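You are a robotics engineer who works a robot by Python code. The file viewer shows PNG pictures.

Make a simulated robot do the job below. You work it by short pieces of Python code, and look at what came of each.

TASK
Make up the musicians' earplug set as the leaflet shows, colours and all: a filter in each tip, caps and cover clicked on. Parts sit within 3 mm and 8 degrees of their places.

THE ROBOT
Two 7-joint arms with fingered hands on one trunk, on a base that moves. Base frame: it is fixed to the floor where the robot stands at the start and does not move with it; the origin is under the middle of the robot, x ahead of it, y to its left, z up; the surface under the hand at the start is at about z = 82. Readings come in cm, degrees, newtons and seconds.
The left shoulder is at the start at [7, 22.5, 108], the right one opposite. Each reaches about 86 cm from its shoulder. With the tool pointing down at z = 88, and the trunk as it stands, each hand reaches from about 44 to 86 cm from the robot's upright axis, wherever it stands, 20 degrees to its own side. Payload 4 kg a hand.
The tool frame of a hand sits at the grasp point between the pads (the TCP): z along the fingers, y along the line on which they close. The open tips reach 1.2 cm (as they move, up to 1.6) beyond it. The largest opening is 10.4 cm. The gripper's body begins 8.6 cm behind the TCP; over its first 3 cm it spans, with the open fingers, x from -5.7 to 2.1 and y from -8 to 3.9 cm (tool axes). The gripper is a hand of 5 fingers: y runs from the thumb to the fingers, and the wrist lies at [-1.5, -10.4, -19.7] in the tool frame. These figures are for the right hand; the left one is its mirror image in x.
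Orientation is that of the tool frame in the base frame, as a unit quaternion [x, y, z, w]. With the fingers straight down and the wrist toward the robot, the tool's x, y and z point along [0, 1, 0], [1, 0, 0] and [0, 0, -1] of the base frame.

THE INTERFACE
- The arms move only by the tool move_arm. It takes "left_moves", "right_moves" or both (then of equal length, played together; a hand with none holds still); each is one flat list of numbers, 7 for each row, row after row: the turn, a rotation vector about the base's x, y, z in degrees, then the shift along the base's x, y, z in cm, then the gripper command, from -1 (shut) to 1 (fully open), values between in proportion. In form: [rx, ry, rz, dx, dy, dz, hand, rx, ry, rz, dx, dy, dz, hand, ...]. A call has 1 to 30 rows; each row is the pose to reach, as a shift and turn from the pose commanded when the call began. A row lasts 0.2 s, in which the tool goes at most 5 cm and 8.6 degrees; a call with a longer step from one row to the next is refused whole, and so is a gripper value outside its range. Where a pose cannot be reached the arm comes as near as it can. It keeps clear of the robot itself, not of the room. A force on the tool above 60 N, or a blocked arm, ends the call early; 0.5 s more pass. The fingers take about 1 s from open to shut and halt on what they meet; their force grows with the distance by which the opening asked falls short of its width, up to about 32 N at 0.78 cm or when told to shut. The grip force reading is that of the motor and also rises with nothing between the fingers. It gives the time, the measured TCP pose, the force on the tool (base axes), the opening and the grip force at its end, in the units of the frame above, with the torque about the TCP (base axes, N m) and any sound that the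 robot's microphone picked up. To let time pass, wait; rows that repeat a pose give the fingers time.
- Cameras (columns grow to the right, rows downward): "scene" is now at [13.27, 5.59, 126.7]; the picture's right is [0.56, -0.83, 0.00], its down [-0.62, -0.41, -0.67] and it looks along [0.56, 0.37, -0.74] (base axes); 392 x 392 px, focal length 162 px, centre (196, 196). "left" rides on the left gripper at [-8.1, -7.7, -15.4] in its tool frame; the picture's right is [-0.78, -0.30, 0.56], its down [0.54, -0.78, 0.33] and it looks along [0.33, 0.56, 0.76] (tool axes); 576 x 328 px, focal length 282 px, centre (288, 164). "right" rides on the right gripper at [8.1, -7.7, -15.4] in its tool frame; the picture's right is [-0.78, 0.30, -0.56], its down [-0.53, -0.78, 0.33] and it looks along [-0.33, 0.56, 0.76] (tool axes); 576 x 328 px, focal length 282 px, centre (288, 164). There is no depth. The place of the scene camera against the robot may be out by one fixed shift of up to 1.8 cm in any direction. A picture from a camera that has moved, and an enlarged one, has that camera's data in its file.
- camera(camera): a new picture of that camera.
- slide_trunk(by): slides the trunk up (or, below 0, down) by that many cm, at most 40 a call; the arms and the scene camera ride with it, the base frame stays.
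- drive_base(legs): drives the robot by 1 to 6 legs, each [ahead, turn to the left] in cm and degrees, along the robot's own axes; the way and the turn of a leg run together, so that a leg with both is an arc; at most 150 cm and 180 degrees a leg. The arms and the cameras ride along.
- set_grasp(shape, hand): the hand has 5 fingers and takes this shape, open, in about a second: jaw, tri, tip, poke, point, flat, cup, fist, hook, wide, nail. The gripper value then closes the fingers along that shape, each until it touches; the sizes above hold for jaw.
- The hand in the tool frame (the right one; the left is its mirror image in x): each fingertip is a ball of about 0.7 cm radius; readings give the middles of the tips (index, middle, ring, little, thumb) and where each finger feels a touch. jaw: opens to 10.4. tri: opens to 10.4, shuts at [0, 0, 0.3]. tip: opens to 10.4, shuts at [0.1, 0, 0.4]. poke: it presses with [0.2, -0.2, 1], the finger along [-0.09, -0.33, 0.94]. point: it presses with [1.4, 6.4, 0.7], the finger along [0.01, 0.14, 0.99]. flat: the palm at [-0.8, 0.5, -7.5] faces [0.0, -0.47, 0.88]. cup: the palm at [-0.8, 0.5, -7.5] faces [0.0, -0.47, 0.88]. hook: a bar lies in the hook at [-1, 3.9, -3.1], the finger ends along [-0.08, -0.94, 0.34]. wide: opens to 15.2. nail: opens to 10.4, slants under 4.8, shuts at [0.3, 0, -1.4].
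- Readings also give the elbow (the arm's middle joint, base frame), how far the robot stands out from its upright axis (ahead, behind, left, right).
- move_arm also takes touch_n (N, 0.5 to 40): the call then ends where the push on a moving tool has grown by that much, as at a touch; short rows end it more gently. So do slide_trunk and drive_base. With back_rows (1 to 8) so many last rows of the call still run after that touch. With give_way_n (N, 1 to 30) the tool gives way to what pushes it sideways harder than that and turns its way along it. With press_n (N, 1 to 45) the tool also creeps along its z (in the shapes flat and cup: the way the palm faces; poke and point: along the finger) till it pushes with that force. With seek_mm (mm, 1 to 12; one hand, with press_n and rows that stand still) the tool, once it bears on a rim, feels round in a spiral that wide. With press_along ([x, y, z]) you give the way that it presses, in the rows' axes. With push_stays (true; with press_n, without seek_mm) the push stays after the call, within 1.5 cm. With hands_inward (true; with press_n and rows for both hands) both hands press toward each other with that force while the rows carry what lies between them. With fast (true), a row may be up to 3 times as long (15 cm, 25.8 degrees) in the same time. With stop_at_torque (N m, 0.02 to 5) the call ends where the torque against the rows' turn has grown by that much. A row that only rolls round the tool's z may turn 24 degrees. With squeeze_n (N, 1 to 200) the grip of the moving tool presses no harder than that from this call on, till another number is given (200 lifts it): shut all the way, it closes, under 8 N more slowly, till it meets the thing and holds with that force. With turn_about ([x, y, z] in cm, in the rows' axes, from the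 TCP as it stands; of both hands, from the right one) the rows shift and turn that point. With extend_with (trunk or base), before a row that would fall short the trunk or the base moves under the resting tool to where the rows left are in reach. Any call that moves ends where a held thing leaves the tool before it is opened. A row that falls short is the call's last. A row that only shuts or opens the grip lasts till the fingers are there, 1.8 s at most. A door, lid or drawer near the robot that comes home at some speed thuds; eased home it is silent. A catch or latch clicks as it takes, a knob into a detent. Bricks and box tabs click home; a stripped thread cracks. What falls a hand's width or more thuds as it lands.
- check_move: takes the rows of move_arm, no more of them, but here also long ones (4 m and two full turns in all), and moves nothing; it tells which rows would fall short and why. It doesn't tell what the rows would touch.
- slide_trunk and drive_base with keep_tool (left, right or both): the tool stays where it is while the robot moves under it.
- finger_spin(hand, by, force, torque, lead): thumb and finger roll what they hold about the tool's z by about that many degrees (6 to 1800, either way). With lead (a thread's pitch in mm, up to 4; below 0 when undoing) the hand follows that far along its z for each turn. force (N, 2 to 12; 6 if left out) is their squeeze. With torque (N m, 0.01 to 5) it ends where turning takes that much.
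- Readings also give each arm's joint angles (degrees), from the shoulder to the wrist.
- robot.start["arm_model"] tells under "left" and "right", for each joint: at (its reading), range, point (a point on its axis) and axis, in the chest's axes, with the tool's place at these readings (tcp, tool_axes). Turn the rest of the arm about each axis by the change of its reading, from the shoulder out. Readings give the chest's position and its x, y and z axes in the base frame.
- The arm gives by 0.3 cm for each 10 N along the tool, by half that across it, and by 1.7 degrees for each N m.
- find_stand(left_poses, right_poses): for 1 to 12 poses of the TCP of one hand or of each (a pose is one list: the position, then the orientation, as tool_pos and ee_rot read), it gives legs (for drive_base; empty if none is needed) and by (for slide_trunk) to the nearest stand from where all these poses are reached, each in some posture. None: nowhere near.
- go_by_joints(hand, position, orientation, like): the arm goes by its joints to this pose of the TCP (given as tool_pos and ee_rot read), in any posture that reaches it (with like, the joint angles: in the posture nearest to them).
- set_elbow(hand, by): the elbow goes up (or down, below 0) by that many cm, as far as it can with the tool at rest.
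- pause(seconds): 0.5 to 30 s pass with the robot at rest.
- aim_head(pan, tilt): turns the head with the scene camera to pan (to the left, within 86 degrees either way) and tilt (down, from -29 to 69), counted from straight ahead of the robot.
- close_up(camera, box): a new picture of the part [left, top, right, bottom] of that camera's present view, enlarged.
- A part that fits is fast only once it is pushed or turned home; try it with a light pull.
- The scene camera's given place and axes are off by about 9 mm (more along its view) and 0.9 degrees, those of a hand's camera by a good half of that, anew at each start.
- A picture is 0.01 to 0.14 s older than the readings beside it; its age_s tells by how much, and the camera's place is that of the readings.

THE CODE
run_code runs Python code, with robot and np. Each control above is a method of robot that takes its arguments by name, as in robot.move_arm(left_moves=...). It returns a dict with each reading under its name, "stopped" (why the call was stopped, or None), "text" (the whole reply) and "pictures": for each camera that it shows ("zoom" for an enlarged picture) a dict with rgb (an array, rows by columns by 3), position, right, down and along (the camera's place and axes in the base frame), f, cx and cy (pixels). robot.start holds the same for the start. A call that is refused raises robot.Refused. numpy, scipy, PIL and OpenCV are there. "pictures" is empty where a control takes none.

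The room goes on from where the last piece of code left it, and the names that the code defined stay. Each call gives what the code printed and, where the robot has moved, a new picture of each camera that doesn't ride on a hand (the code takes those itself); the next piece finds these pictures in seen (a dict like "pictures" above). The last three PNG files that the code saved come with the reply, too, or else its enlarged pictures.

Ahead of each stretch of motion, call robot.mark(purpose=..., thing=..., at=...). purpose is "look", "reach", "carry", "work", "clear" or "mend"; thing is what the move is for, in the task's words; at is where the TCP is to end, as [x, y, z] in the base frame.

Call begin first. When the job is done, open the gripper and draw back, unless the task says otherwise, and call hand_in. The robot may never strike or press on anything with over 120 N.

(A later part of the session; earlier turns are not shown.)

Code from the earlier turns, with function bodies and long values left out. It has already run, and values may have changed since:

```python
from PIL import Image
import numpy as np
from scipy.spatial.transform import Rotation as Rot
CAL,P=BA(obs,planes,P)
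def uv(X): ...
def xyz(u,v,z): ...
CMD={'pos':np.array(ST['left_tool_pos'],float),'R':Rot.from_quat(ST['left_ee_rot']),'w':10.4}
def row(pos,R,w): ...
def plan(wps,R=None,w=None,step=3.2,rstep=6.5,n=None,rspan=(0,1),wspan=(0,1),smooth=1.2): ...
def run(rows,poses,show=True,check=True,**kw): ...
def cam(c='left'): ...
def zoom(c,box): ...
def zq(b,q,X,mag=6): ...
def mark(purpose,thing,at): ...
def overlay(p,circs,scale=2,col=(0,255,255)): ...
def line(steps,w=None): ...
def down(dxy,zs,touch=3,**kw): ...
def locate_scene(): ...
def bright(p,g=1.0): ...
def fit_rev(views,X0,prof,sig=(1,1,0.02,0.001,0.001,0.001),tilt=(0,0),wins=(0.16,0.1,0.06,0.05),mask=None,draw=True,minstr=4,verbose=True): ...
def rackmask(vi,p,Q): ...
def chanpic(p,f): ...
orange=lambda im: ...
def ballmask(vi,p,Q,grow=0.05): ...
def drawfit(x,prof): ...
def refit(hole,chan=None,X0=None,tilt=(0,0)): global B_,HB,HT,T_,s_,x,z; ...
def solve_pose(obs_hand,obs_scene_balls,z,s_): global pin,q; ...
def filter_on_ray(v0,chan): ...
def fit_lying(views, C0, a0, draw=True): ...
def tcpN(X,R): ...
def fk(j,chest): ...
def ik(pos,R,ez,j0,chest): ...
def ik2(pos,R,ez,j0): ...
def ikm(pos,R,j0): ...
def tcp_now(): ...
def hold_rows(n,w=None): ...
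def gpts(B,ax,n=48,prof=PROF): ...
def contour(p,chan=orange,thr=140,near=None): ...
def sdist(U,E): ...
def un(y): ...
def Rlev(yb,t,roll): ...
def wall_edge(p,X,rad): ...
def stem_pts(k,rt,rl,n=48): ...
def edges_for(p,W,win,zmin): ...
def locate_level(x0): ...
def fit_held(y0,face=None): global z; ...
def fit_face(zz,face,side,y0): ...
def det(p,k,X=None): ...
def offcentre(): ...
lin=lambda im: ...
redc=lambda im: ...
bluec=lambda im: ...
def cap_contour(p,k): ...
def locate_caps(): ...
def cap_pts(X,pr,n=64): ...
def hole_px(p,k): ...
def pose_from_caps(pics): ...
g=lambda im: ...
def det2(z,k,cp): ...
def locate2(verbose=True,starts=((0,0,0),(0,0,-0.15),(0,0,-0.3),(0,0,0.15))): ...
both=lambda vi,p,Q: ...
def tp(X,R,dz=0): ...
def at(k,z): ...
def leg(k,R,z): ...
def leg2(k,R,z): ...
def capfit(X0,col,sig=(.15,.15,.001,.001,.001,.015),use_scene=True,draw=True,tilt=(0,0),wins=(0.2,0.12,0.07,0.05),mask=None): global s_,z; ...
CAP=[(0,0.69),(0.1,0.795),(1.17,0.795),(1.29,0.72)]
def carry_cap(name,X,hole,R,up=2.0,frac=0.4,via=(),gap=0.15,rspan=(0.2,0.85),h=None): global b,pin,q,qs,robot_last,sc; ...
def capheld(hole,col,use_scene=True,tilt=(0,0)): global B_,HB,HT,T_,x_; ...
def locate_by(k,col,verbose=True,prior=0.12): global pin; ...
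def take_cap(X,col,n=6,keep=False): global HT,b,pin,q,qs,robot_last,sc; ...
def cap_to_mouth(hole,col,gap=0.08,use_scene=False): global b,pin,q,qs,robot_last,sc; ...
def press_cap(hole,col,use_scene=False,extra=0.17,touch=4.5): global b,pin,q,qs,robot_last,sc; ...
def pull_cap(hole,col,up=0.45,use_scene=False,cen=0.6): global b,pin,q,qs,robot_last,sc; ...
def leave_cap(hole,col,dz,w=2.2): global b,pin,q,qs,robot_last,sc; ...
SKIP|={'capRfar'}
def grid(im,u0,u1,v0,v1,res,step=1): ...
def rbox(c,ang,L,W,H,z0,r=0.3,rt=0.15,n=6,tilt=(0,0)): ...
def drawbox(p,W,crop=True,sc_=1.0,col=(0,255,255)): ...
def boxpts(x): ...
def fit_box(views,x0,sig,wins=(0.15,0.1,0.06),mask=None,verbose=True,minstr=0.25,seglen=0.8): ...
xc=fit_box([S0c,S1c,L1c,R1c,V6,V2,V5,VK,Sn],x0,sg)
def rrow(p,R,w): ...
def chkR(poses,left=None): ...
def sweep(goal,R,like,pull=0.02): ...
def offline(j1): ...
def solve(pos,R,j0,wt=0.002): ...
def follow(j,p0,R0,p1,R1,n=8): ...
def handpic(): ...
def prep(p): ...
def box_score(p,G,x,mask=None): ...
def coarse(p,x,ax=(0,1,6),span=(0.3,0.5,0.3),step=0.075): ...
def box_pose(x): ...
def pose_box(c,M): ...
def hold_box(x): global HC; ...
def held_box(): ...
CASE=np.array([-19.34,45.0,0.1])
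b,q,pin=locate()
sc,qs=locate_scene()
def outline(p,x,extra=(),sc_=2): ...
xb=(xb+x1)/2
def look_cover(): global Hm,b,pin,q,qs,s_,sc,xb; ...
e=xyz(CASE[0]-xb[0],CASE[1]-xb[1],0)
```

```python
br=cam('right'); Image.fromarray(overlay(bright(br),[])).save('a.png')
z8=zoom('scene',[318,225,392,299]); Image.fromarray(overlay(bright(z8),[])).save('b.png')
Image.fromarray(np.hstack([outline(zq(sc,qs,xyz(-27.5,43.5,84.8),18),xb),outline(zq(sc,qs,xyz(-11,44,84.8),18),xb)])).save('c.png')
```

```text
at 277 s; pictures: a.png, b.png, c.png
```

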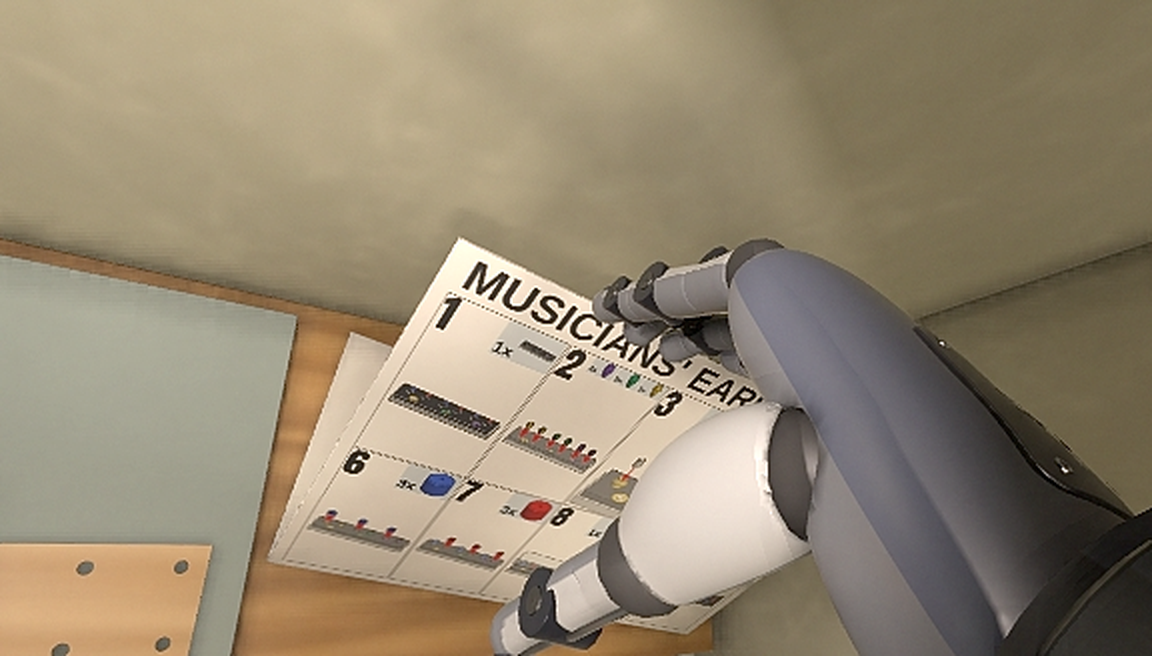

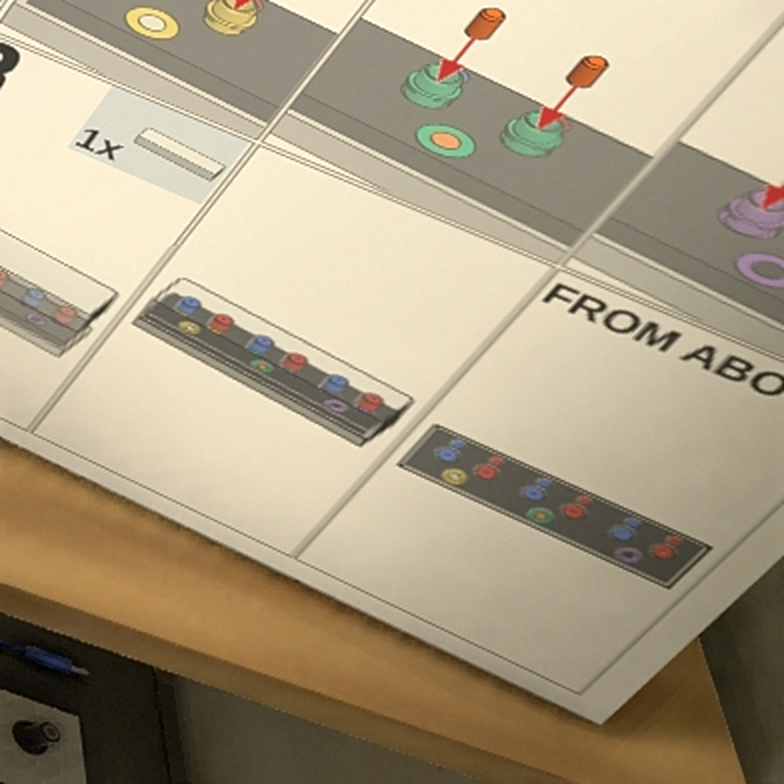

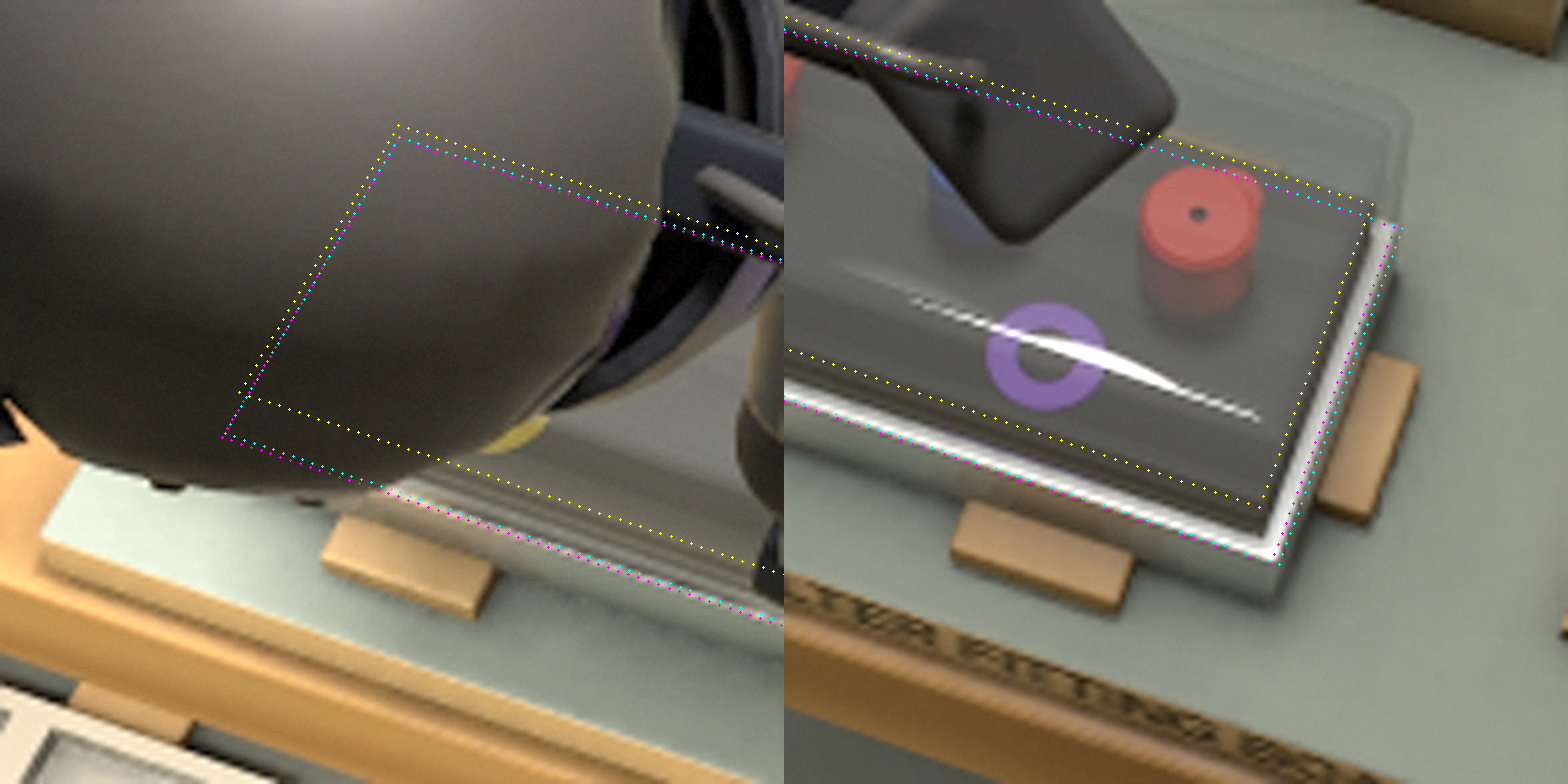

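```python
mark('work','cover',CMD['pos']+[0,0,-0.5])
robot_last=down(xyz(-0.07,-0.04,0),[0.12,0.25,0.38,0.5],touch=15,squeeze_n=28)
look_cover()
```

```text
t 278.0 stop None uvz [-19.08  45.24  86.75] F [-2.4, 2.1, 22.5] M [-0.07, 0.19, 0.02] w 4.24 g 28.0
    left_touch: [[-0.83, 2.5, 0.42], [1.03, 2.4, 0.28], -, -, [0.06, -3.07, 0.37]]
    left joints allow a turn about the tool's z of: [50.0, -60.0]
    heard: snap
moved uvz [ 0.09 -0.06 -0.16]
ix [-0.89, 2.78, 0.38] th [0.14, -3.4, 0.31]
marks ['R2', 'L3', 'ringG', 'ringP', 'b1', 'r2', 'r4', 'b4', 'r5', 'r6'] rms px 1.54 corr [-0.06  0.17 -0.08] [-0.08 -0.34  0.02] pinch uvz [-19.29  45.3   86.32]
scene marks 10 [-0.01 -0.01  0.01 -0.01 -0.01  0.01]
held [-19.24  45.03  -0.23  20.61   5.3    3.23  84.07   0.91  -0.17]
box [-19.306, 45.049, 0.068, 20.61, 5.299, 3.235, 84.134, 0.856, -0.515] [(63, 63, -0.01)]
at 278 s; pictures: scene, a.png, b.png, c.png
```

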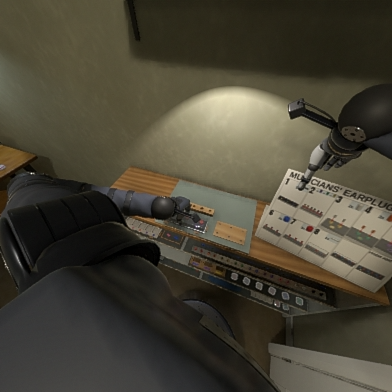

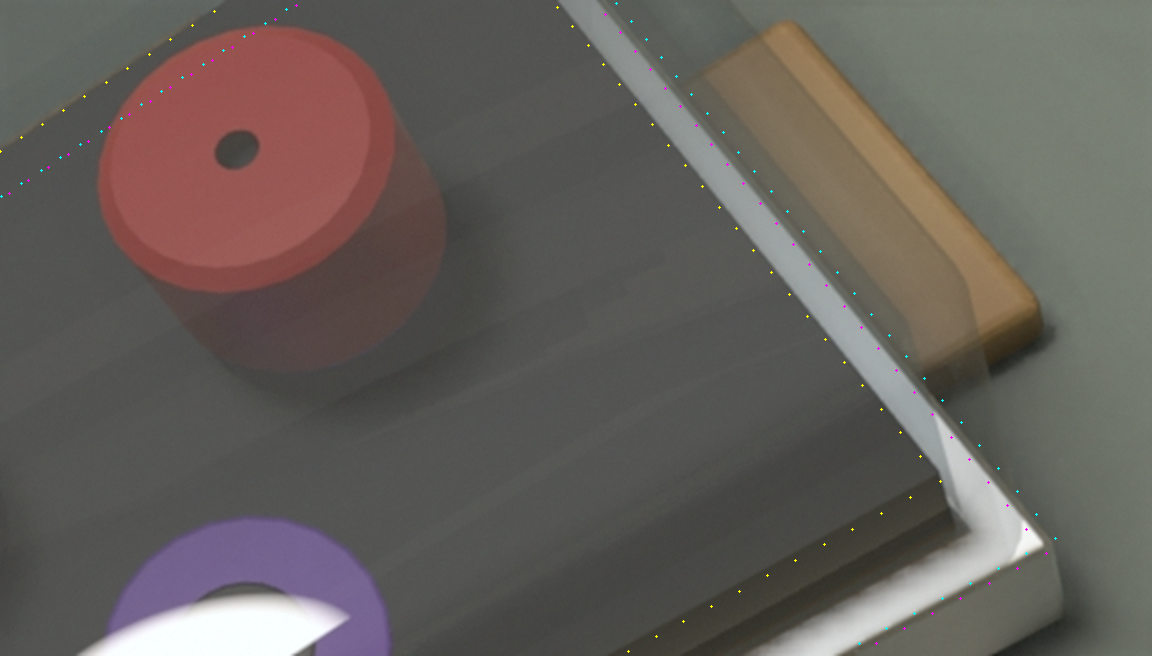

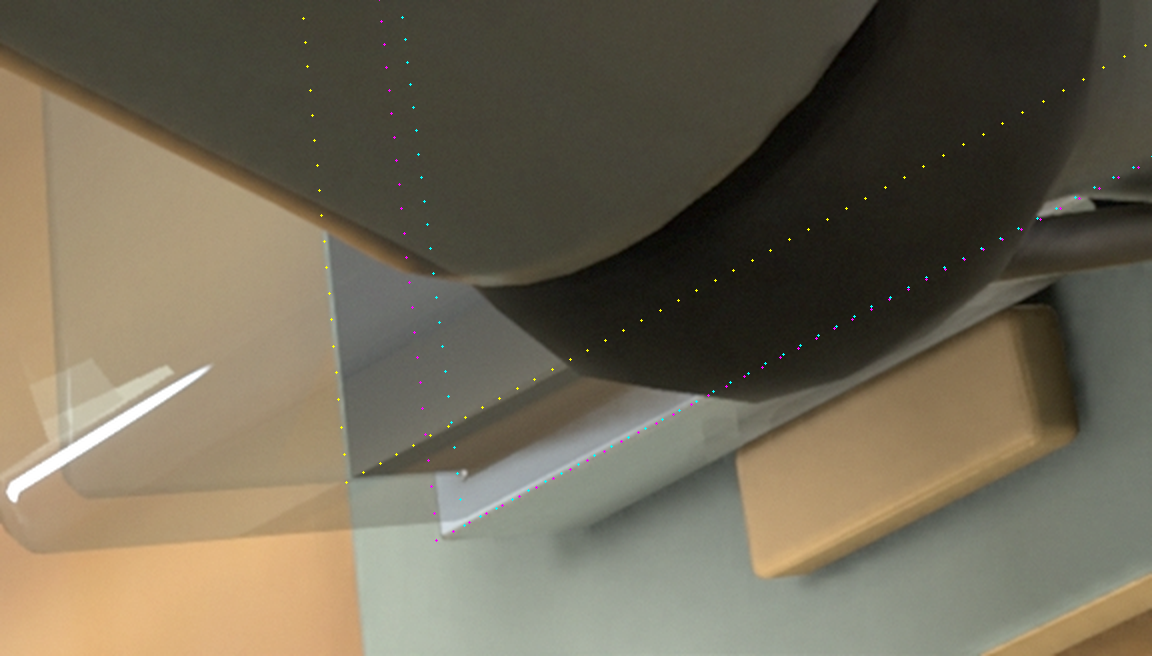

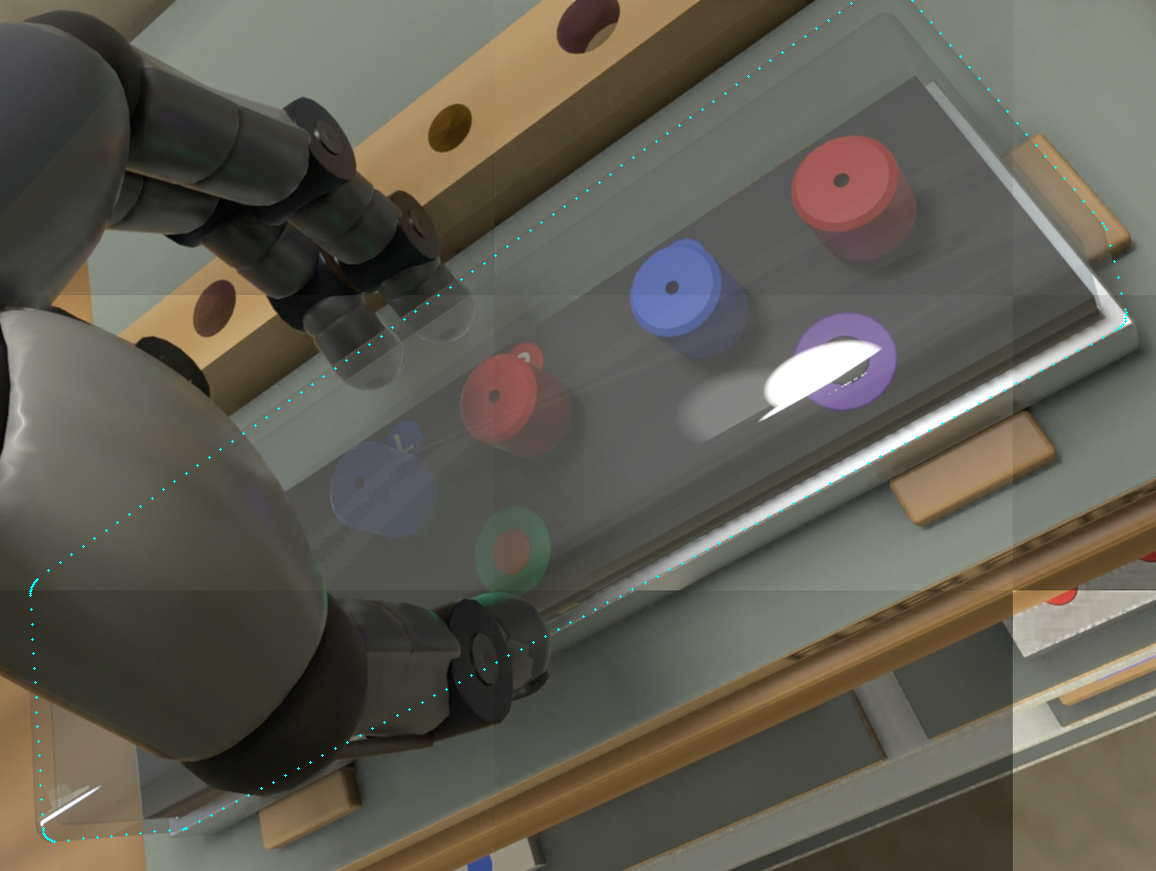

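```python
zA=outline(zq(b,q,xyz(-11.5,42.6,84.0),5),xb,sc_=1)
mark('work','cover',CMD['pos']+[0,0,1.35])
robot_last=run(*line([[0,0,0.5],[0,0,0.92],[0,0,1.18],[0,0,1.35],[0,0,1.35]]))
SK0=set(SKIP); SKIP|={'L1','R1','L2','R2','L3','R3','ringY','ringG','ringP'}
look_cover(); SKIP=set(SK0)
zB=outline(zq(b,q,xyz(-11.5,42.6,84.0),5),xb,sc_=1)
Image.fromarray(np.vstack([zA,zB])).resize((864,984),Image.LANCZOS).save('c.png')
```

```text
t 279.1 stop None uvz [-19.35  45.23  87.04] F [0.5, -1.7, -2.0] M [-0.02, -0.02, -0.05] w 4.13 g 28.1
    left_touch: [[-0.78, 2.5, 0.34], [1.03, 2.49, 0.32], -, -, [0.07, -2.9, 0.28]]
    left joints allow a turn about the tool's z of: [140.0, -50.0]
marks ['b1', 'r2', 'r4', 'b4', 'r5', 'r6'] rms px 0.28 corr [-0.03  0.14 -0.04] [-0.06 -0.04  0.  ] pinch uvz [-19.39  45.27  86.51]
scene marks 9 [-0.   -0.01  0.01 -0.01 -0.01 -0.01]
held [-19.35  44.98  -0.09  20.61   5.3    3.23  84.25   0.25   0.06]
box [-19.385, 45.016, 0.244, 20.61, 5.299, 3.235, 84.269, 0.188, -0.238] [(63, 63, 0.002)]
at 279 s; pictures: scene, a.png, b.png, c.png
```

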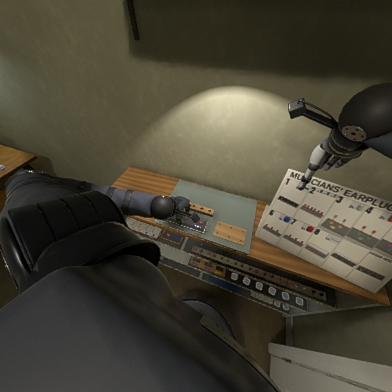

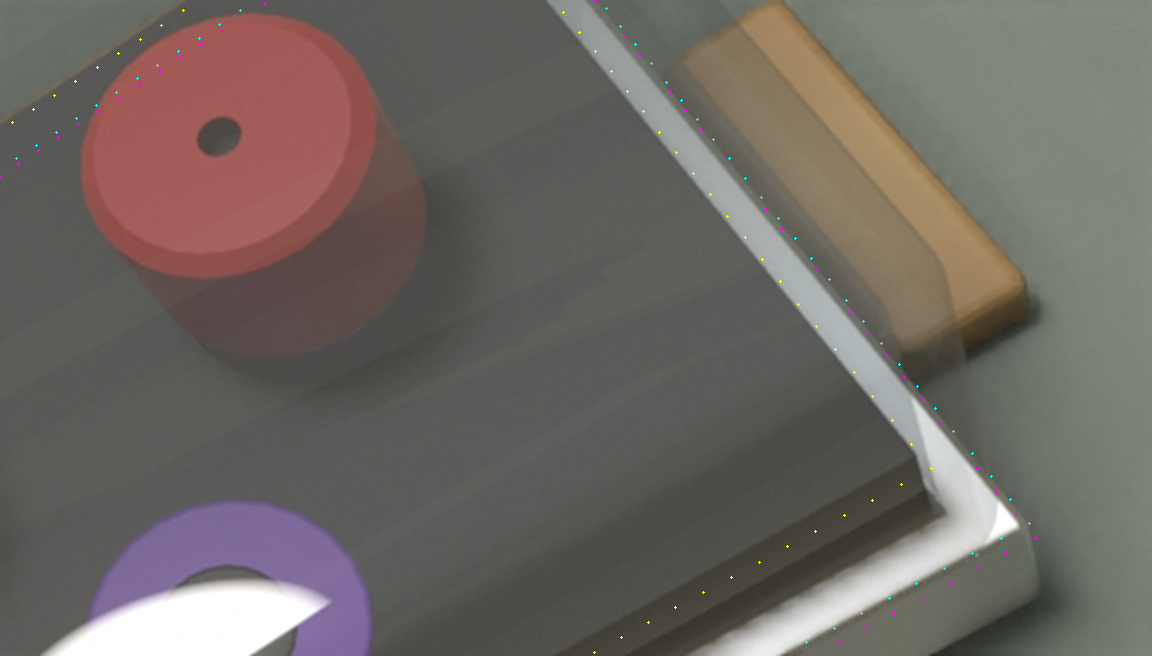

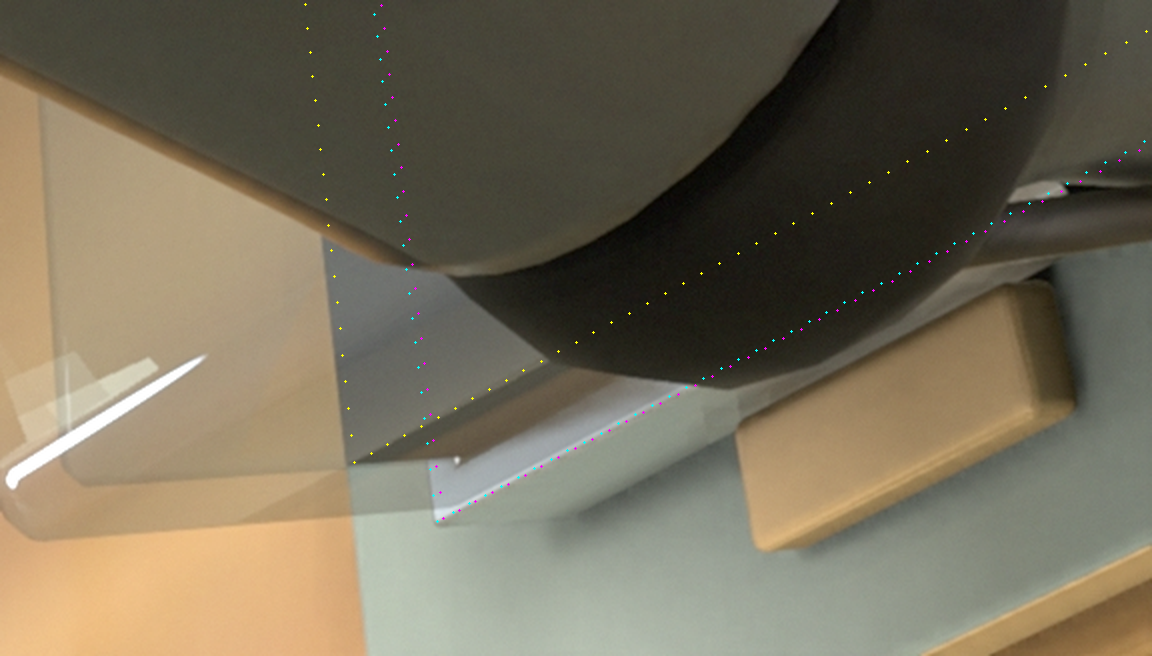

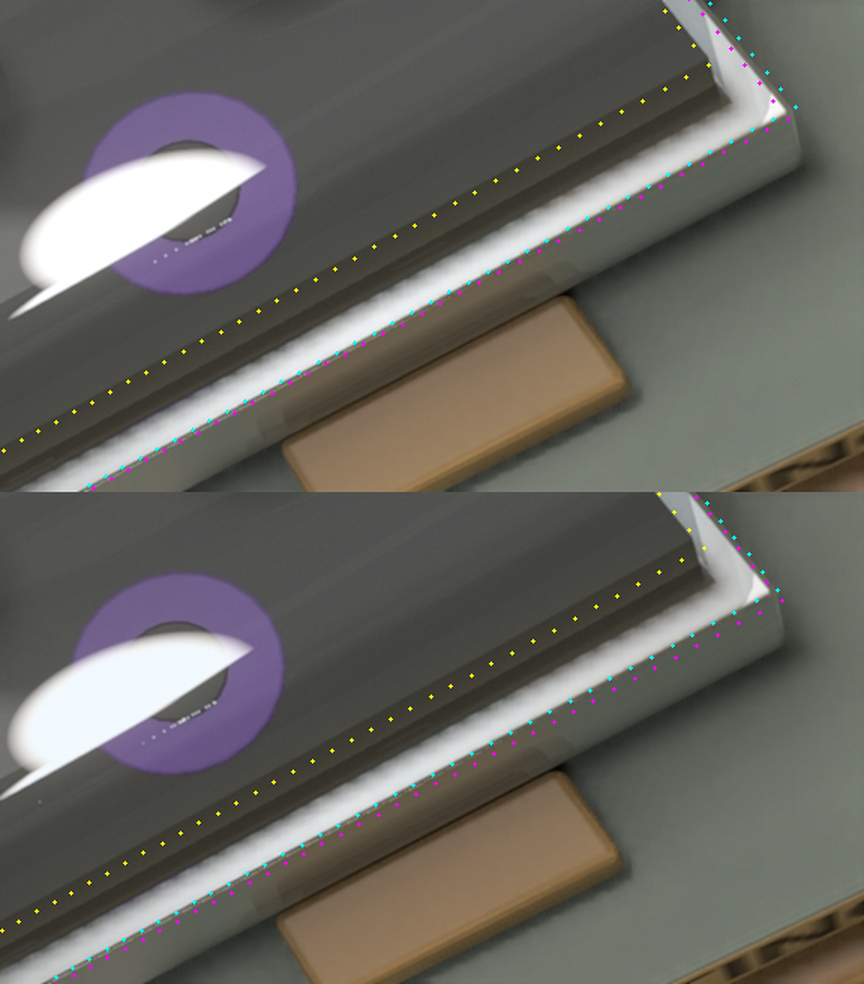

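```python
zA=overlay(bright(zq(b,q,xyz(-11.0,42.6,84.0),6)),[],scale=1); zA2=overlay(bright(zq(b,q,xyz(-28,42.6,84.0),6)),[],scale=1)
mark('work','cover',CMD['pos']+[0,0,0.27])
robot_last=run(*line([[0,0,0.15],[0,0,0.27],[0,0,0.27]]),touch_n=5)
SKIP|={'L1','R1','L2','R2','L3','R3','ringY','ringG','ringP'}
look_cover(); SKIP=set(SK0)
zB=overlay(bright(zq(b,q,xyz(-11.0,42.6,84.0),6)),[],scale=1); zB2=overlay(bright(zq(b,q,xyz(-28,42.6,84.0),6)),[],scale=1)
Image.fromarray(np.vstack([np.hstack([zA2,zA]),np.hstack([zB2,zB])])).save('c.png')
```

```text
t 279.9 stop None uvz [-19.31  45.18  87.2 ] F [-1.0, -1.1, -2.4] M [-0.04, -0.01, -0.03] w 4.13 g 28.4
    left_touch: [[-0.77, 2.56, 0.34], [1.03, 2.53, 0.38], -, -, [-0.04, -2.92, 0.31]]
    left joints allow a turn about the tool's z of: [150.0, -50.0]
marks ['b1', 'r2', 'r4', 'b4', 'r5', 'r6'] rms px 0.34 corr [-0.02  0.1  -0.03] [-0.09 -0.04  0.02] pinch uvz [-19.38  45.26  86.83]
scene marks 9 [ 0.   -0.    0.01 -0.   -0.01 -0.01]
held [-19.34  44.97  -0.02  20.61   5.3    3.23  84.57   0.28   0.07]
box [-19.382, 45.012, 0.334, 20.61, 5.299, 3.235, 84.578, 0.256, -0.138] [(63, 63, 0.002)]
at 280 s; pictures: scene, a.png, b.png, c.png
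```

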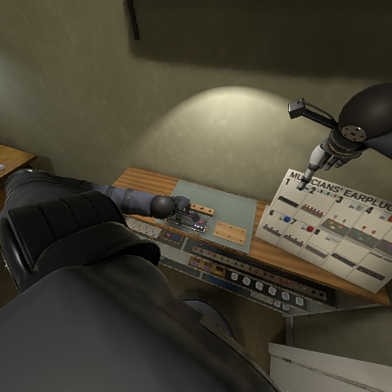

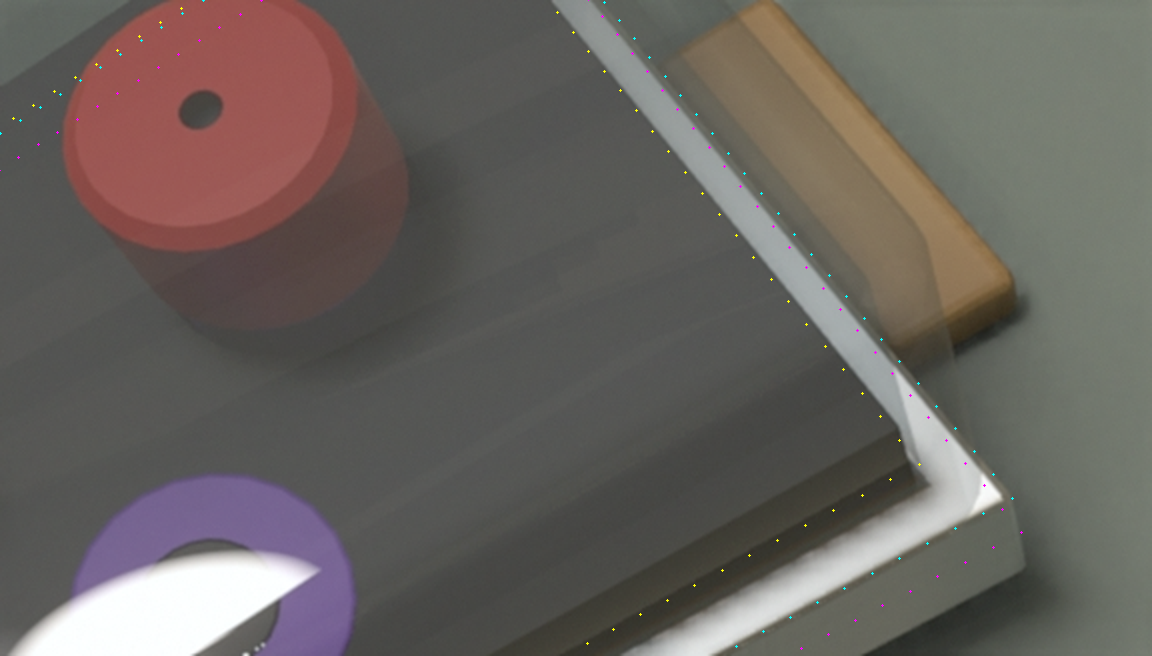

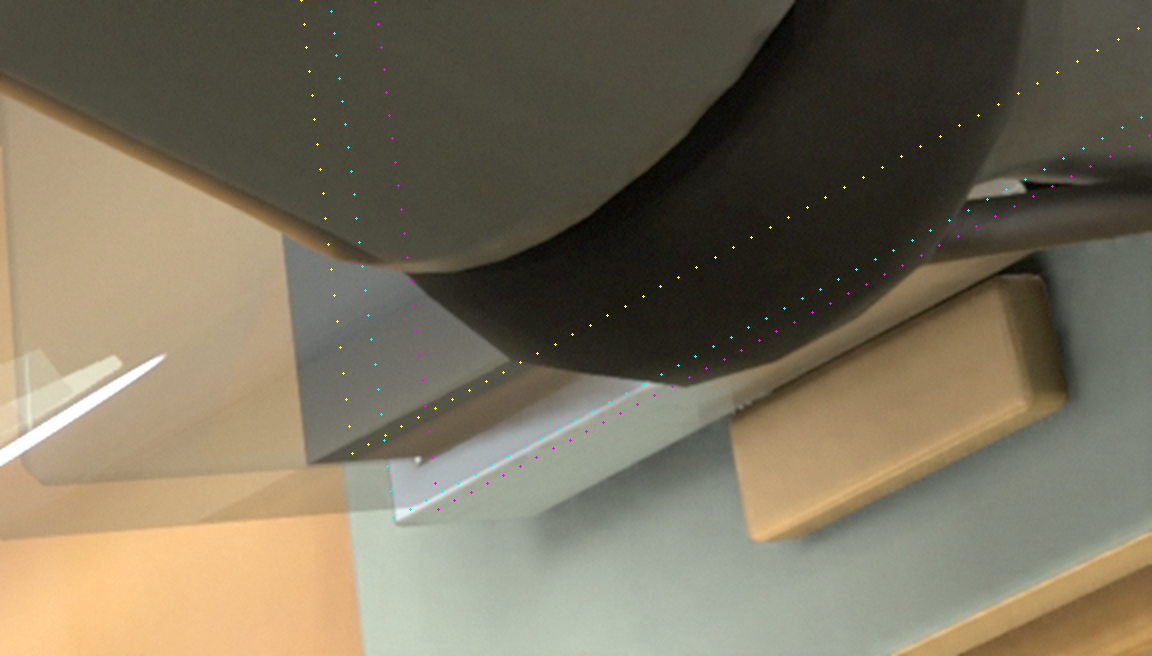

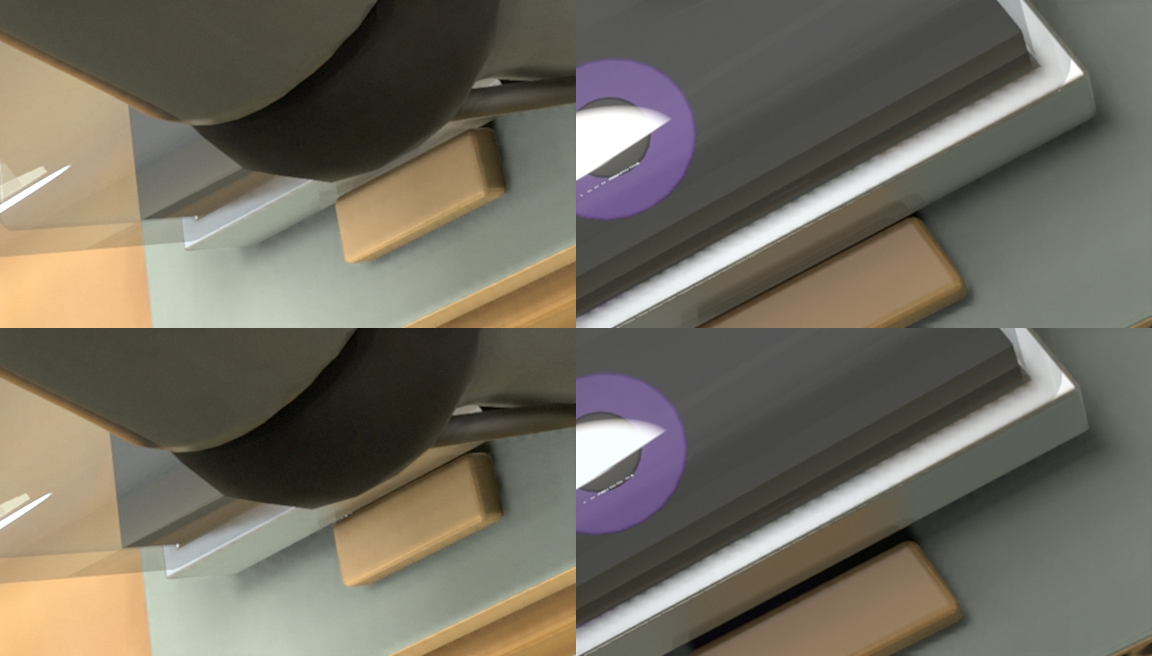

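```python
hold_box(xb)
R2=Rot.from_rotvec([0,0,np.radians(-0.2)])*CMD['R']; c=CMD['pos'].copy(); rows=[];poses=[]
for dz in (0.12,0.27,0.4,0.48):
    p=c+xyz(0.03,-0.01,-dz); rows+=row(p,R2,0); poses.append((p,R2,0))
mark('carry','case',poses[-1][0])
robot_last=run(rows,poses,touch_n=5)
SKIP|={'L1','R1','L2','R2','L3','R3','ringY','ringG','ringP'}
look_cover(); SKIP=set(SK0)
zB=overlay(bright(zq(b,q,xyz(-11.0,42.6,84.0),6)),[],scale=1); zB2=overlay(bright(zq(b,q,xyz(-28,42.6,84.0),6)),[],scale=1)
Image.fromarray(np.vstack([np.hstack([zA2,zA]),np.hstack([zB2,zB])])).save('c.png')
```

```text
t 281.1 stop None uvz [-19.27  45.19  86.91] F [-1.1, -0.7, 0.4] M [0.0, -0.03, -0.01] w 4.12 g 27.4
    left_touch: [[-0.8, 2.33, 0.4], [0.98, 2.44, 0.41], -, -, [0.06, -3.09, 0.34]]
    left joints allow a turn about the tool's z of: [140.0, -90.0]
marks ['b1', 'r2', 'r4', 'b4', 'r5', 'r6'] rms px 0.30 corr [-0.03  0.21  0.11] [-0.06 -0.06  0.02] pinch uvz [-19.38  45.3   86.5 ]
scene marks 9 [-0.   -0.01  0.01 -0.01 -0.01 -0.  ]
held [-19.38  45.06   0.26  20.61   5.3    3.23  84.25   0.29  -0.13]
box [-19.391, 45.041, 0.176, 20.61, 5.299, 3.235, 84.257, 0.253, -0.168] [(62, 62, -0.005)]
at 281 s; pictures: scene, a.png, b.png, c.png
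```

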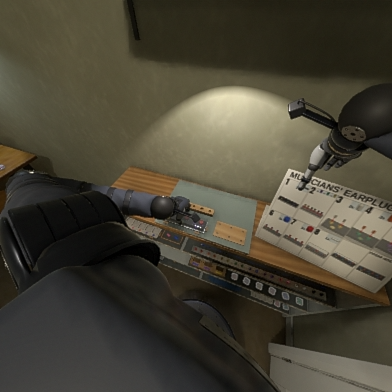

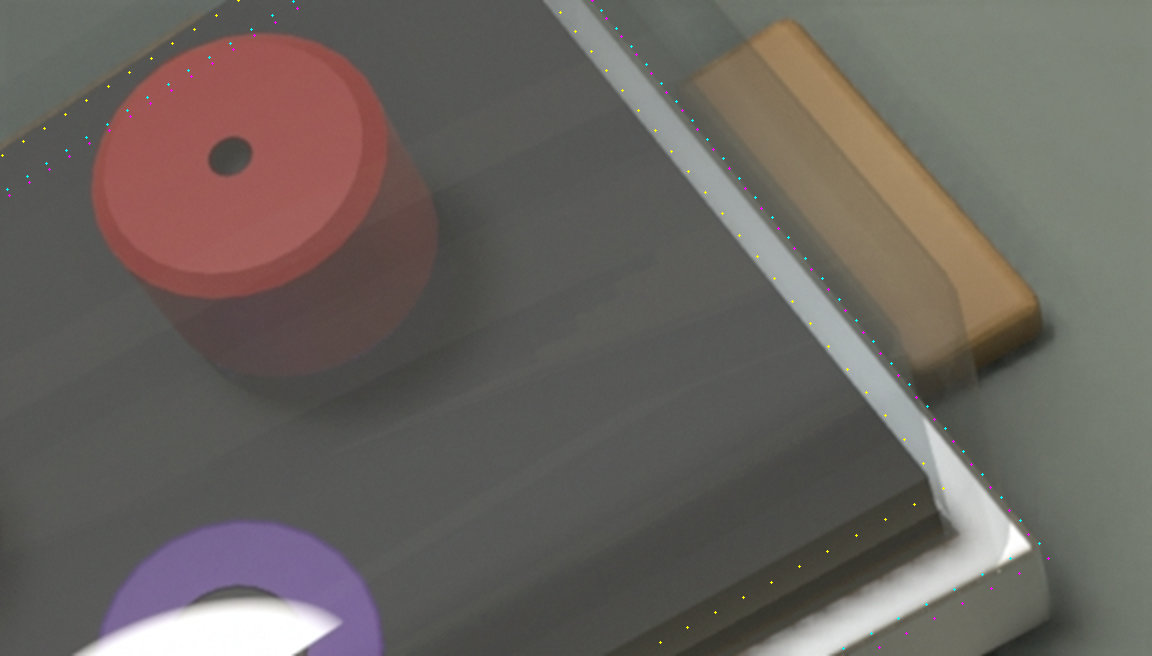

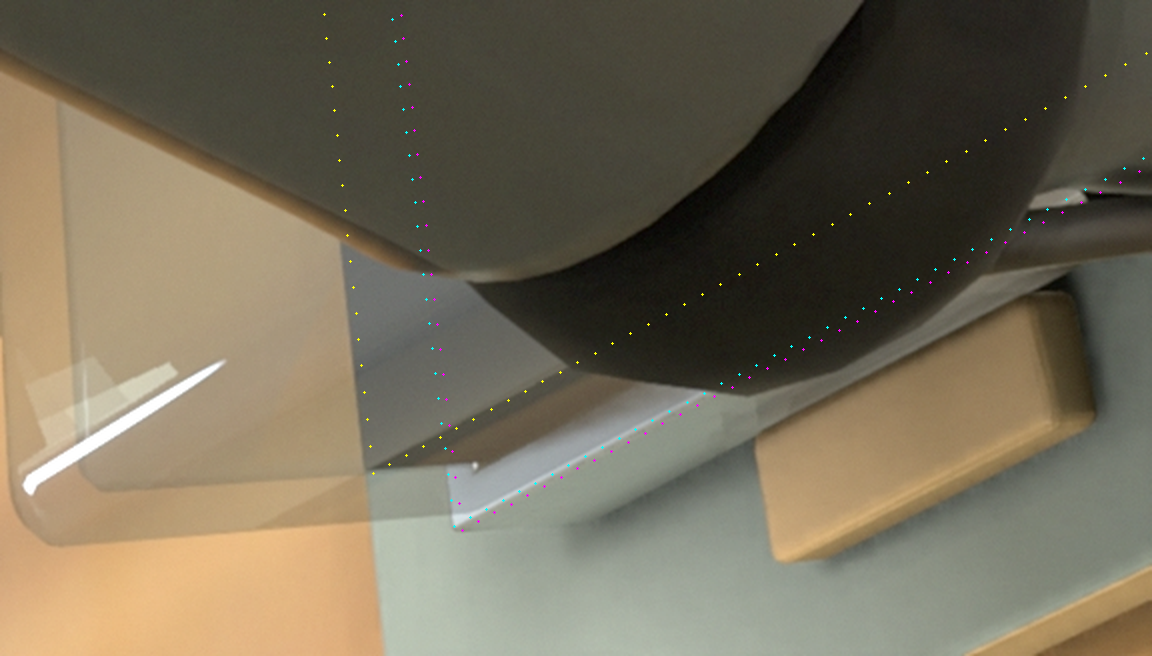

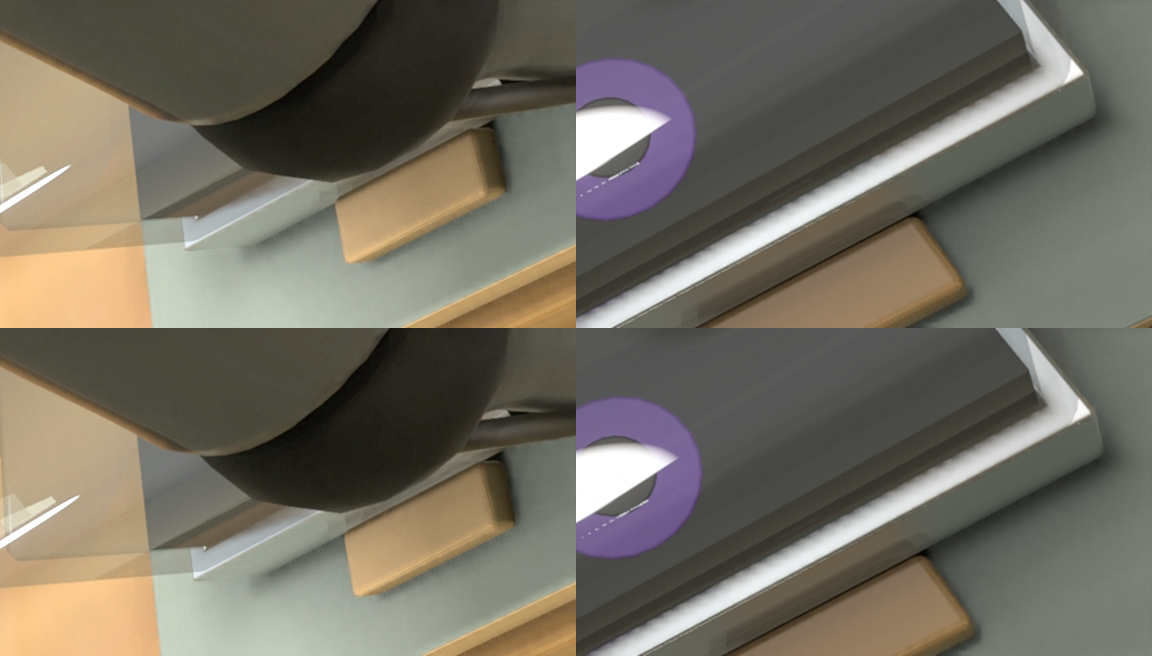

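```python
end=xyz(-31,54,98); mark('clear','cover',end)
c=CMD['pos'].copy()
r0,p0=line([[0,0,0]],7.6)
w0=CMD['w']; CMD['w']=7.6
r1,p1=plan([c+[0,0,3.6],end],w=9.0,step=3.2,smooth=1.0,wspan=(0.3,0.9)); CMD['w']=w0
robot_last=run(r0+r1,p0+p1,squeeze_n=200)
SKIP|={'L1','R1','L2','R2','L3','R3','ringY','ringG','ringP'}
sc,qs=locate_scene(); SKIP=set(SK0)
s_=zq(sc,qs,xyz(-19.3,45,85.5),9); Image.fromarray(overlay(bright(s_),[],scale=3)).save('a.png')
s2=zq(sc,qs,xyz(-8,54,85),3.2); Image.fromarray(overlay(bright(s2),[],scale=2)).save('b.png')
b=cam(); Image.fromarray(overlay(bright(b),[])).save('c.png')
xf=fit_box([s_],np.r_[CASE,xc[3:6],84.25,0,0],[.2,.2,1,.001,.001,.001,.05,.3,.3],wins=(0.12,0.08,0.06))
for k,col in (('h1','B'),('h2','R'),('h3','B'),('h4','R'),('h5','B'),('h6','R')):
    ss=zq(sc,qs,at(k,86.3),16); print(k,uv(P[k])[:2],end=' '); fit_rev([chanpic(ss,bluec if col=='B' else redc)],at(k,86.9),CAP,sig=(.15,.15,.05,.05,.05,.01),wins=(0.15,0.1,0.06),draw=False,minstr=4)
```

```text
t 284.6 stop None uvz [-31.    54.22  98.06] F [0.1, 0.1, -0.2] M [0.02, 0.02, 0.01] w 9.0 g 0.1
    left joints allow a turn about the tool's z of: [360.0, -170.0]
scene marks 12 [-0.   -0.01  0.02 -0.01 -0.01  0.  ]
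box [-19.421, 45.068, -0.273, 20.61, 5.299, 3.235, 84.263, -0.017, 0.015] [(48, 36, -0.019)]
h1 [-27.44  45.39] top [-27.5   45.5   86.91] bottom [-27.49  45.5   85.62] tilt deg [-0.49  0.13] dr 0.008 inliers 67 of 70
h2 [-24.44  45.4 ] top [-24.54  45.41  86.91] bottom [-24.52  45.41  85.62] tilt deg [-0.8   0.29] dr 0.008 inliers 67 of 70
h3 [-20.84  45.4 ] top [-20.94  45.53  86.91] bottom [-20.92  45.53  85.62] tilt deg [-0.76 -0.1 ] dr 0.005 inliers 66 of 70
h4 [-17.84  45.41] top [-17.85  45.54  86.91] bottom [-17.84  45.54  85.62] tilt deg [-0.42  0.17] dr 0.005 inliers 63 of 70
h5 [-14.24  45.41] top [-14.3   45.47  86.91] bottom [-14.28  45.46  85.62] tilt deg [-0.54  0.35] dr 0.006 inliers 59 of 68
h6 [-11.24  45.42] top [-11.31  45.46  86.91] bottom [-11.3   45.44  85.62] tilt deg [-0.53  0.79] dr 0.008 inliers 63 of 70
at 285 s; pictures: scene, a.png, b.png, c.png
```

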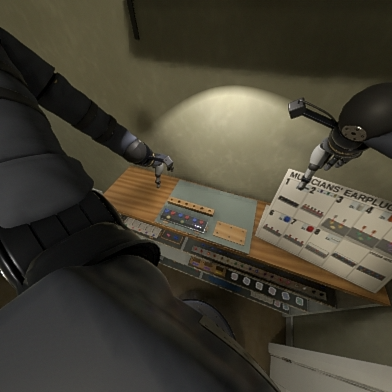

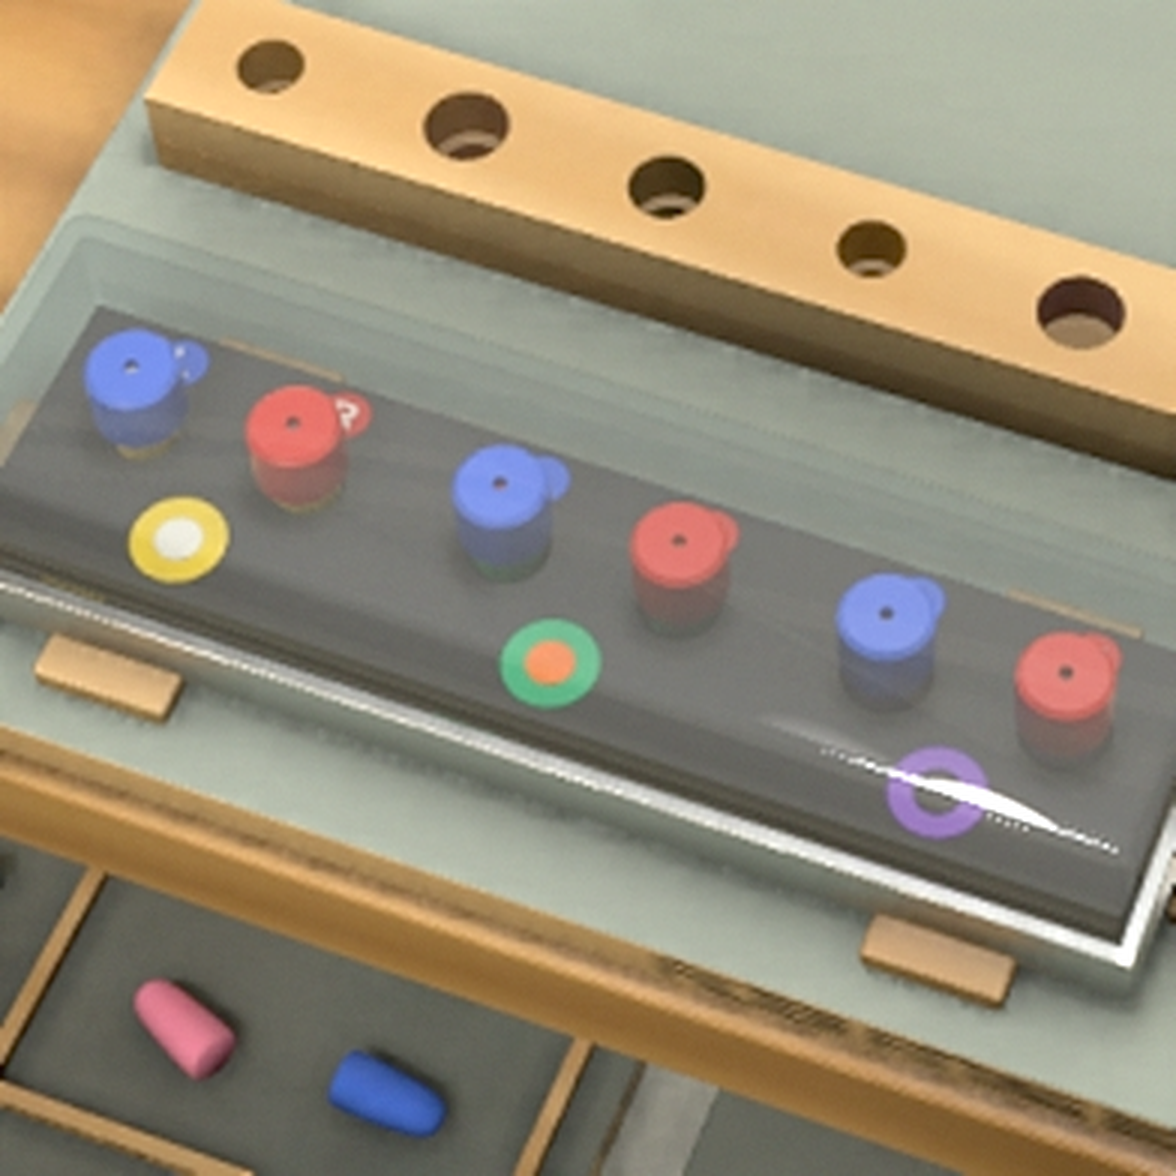

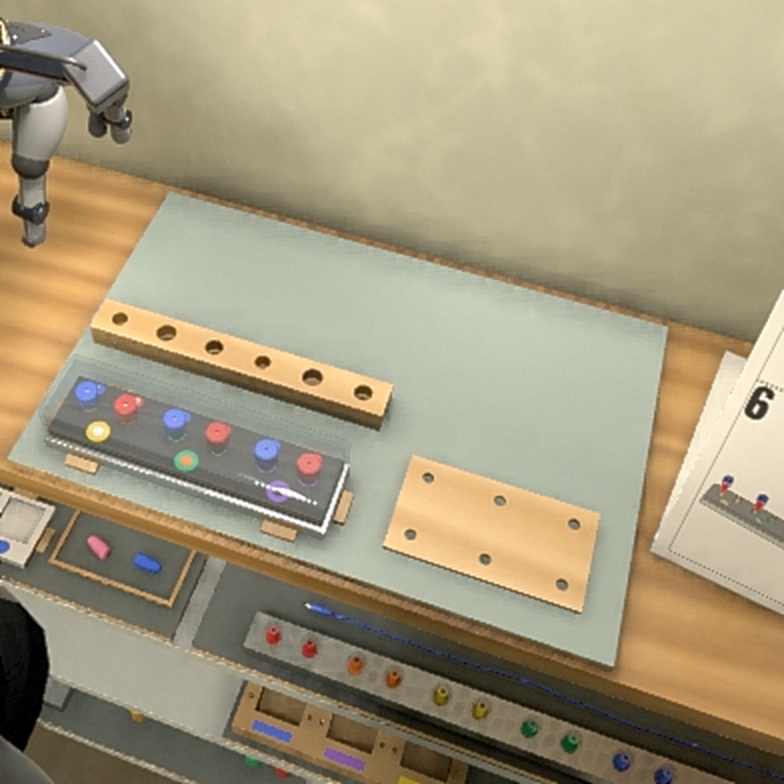

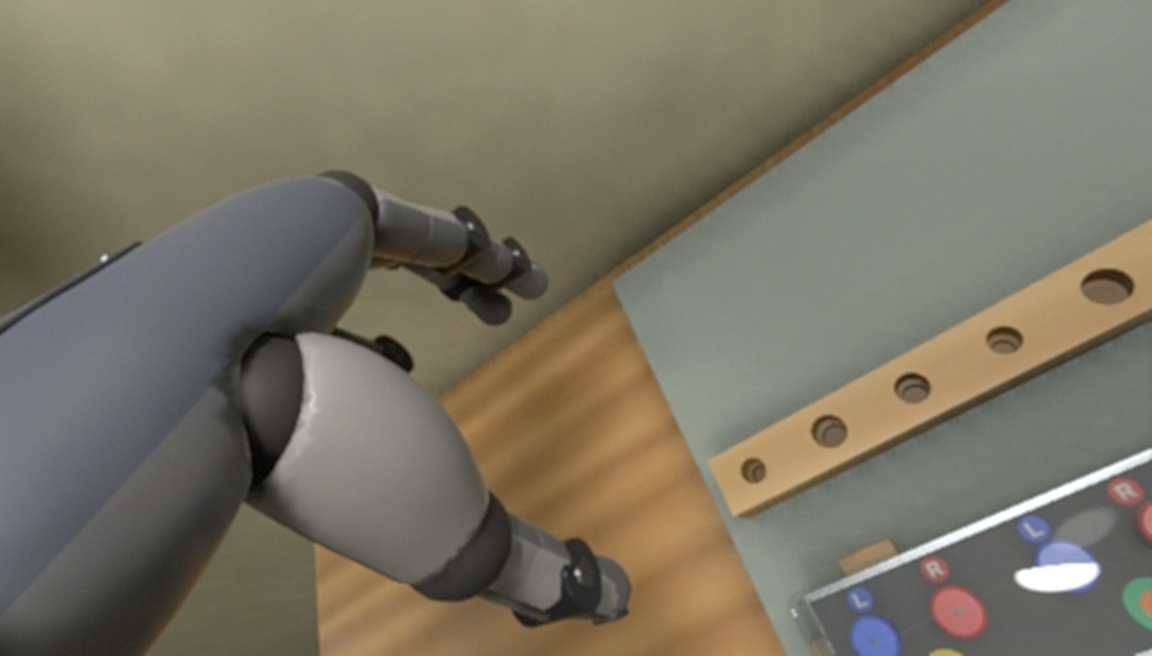

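Request:
hand_in()

```text
Handed in.
```

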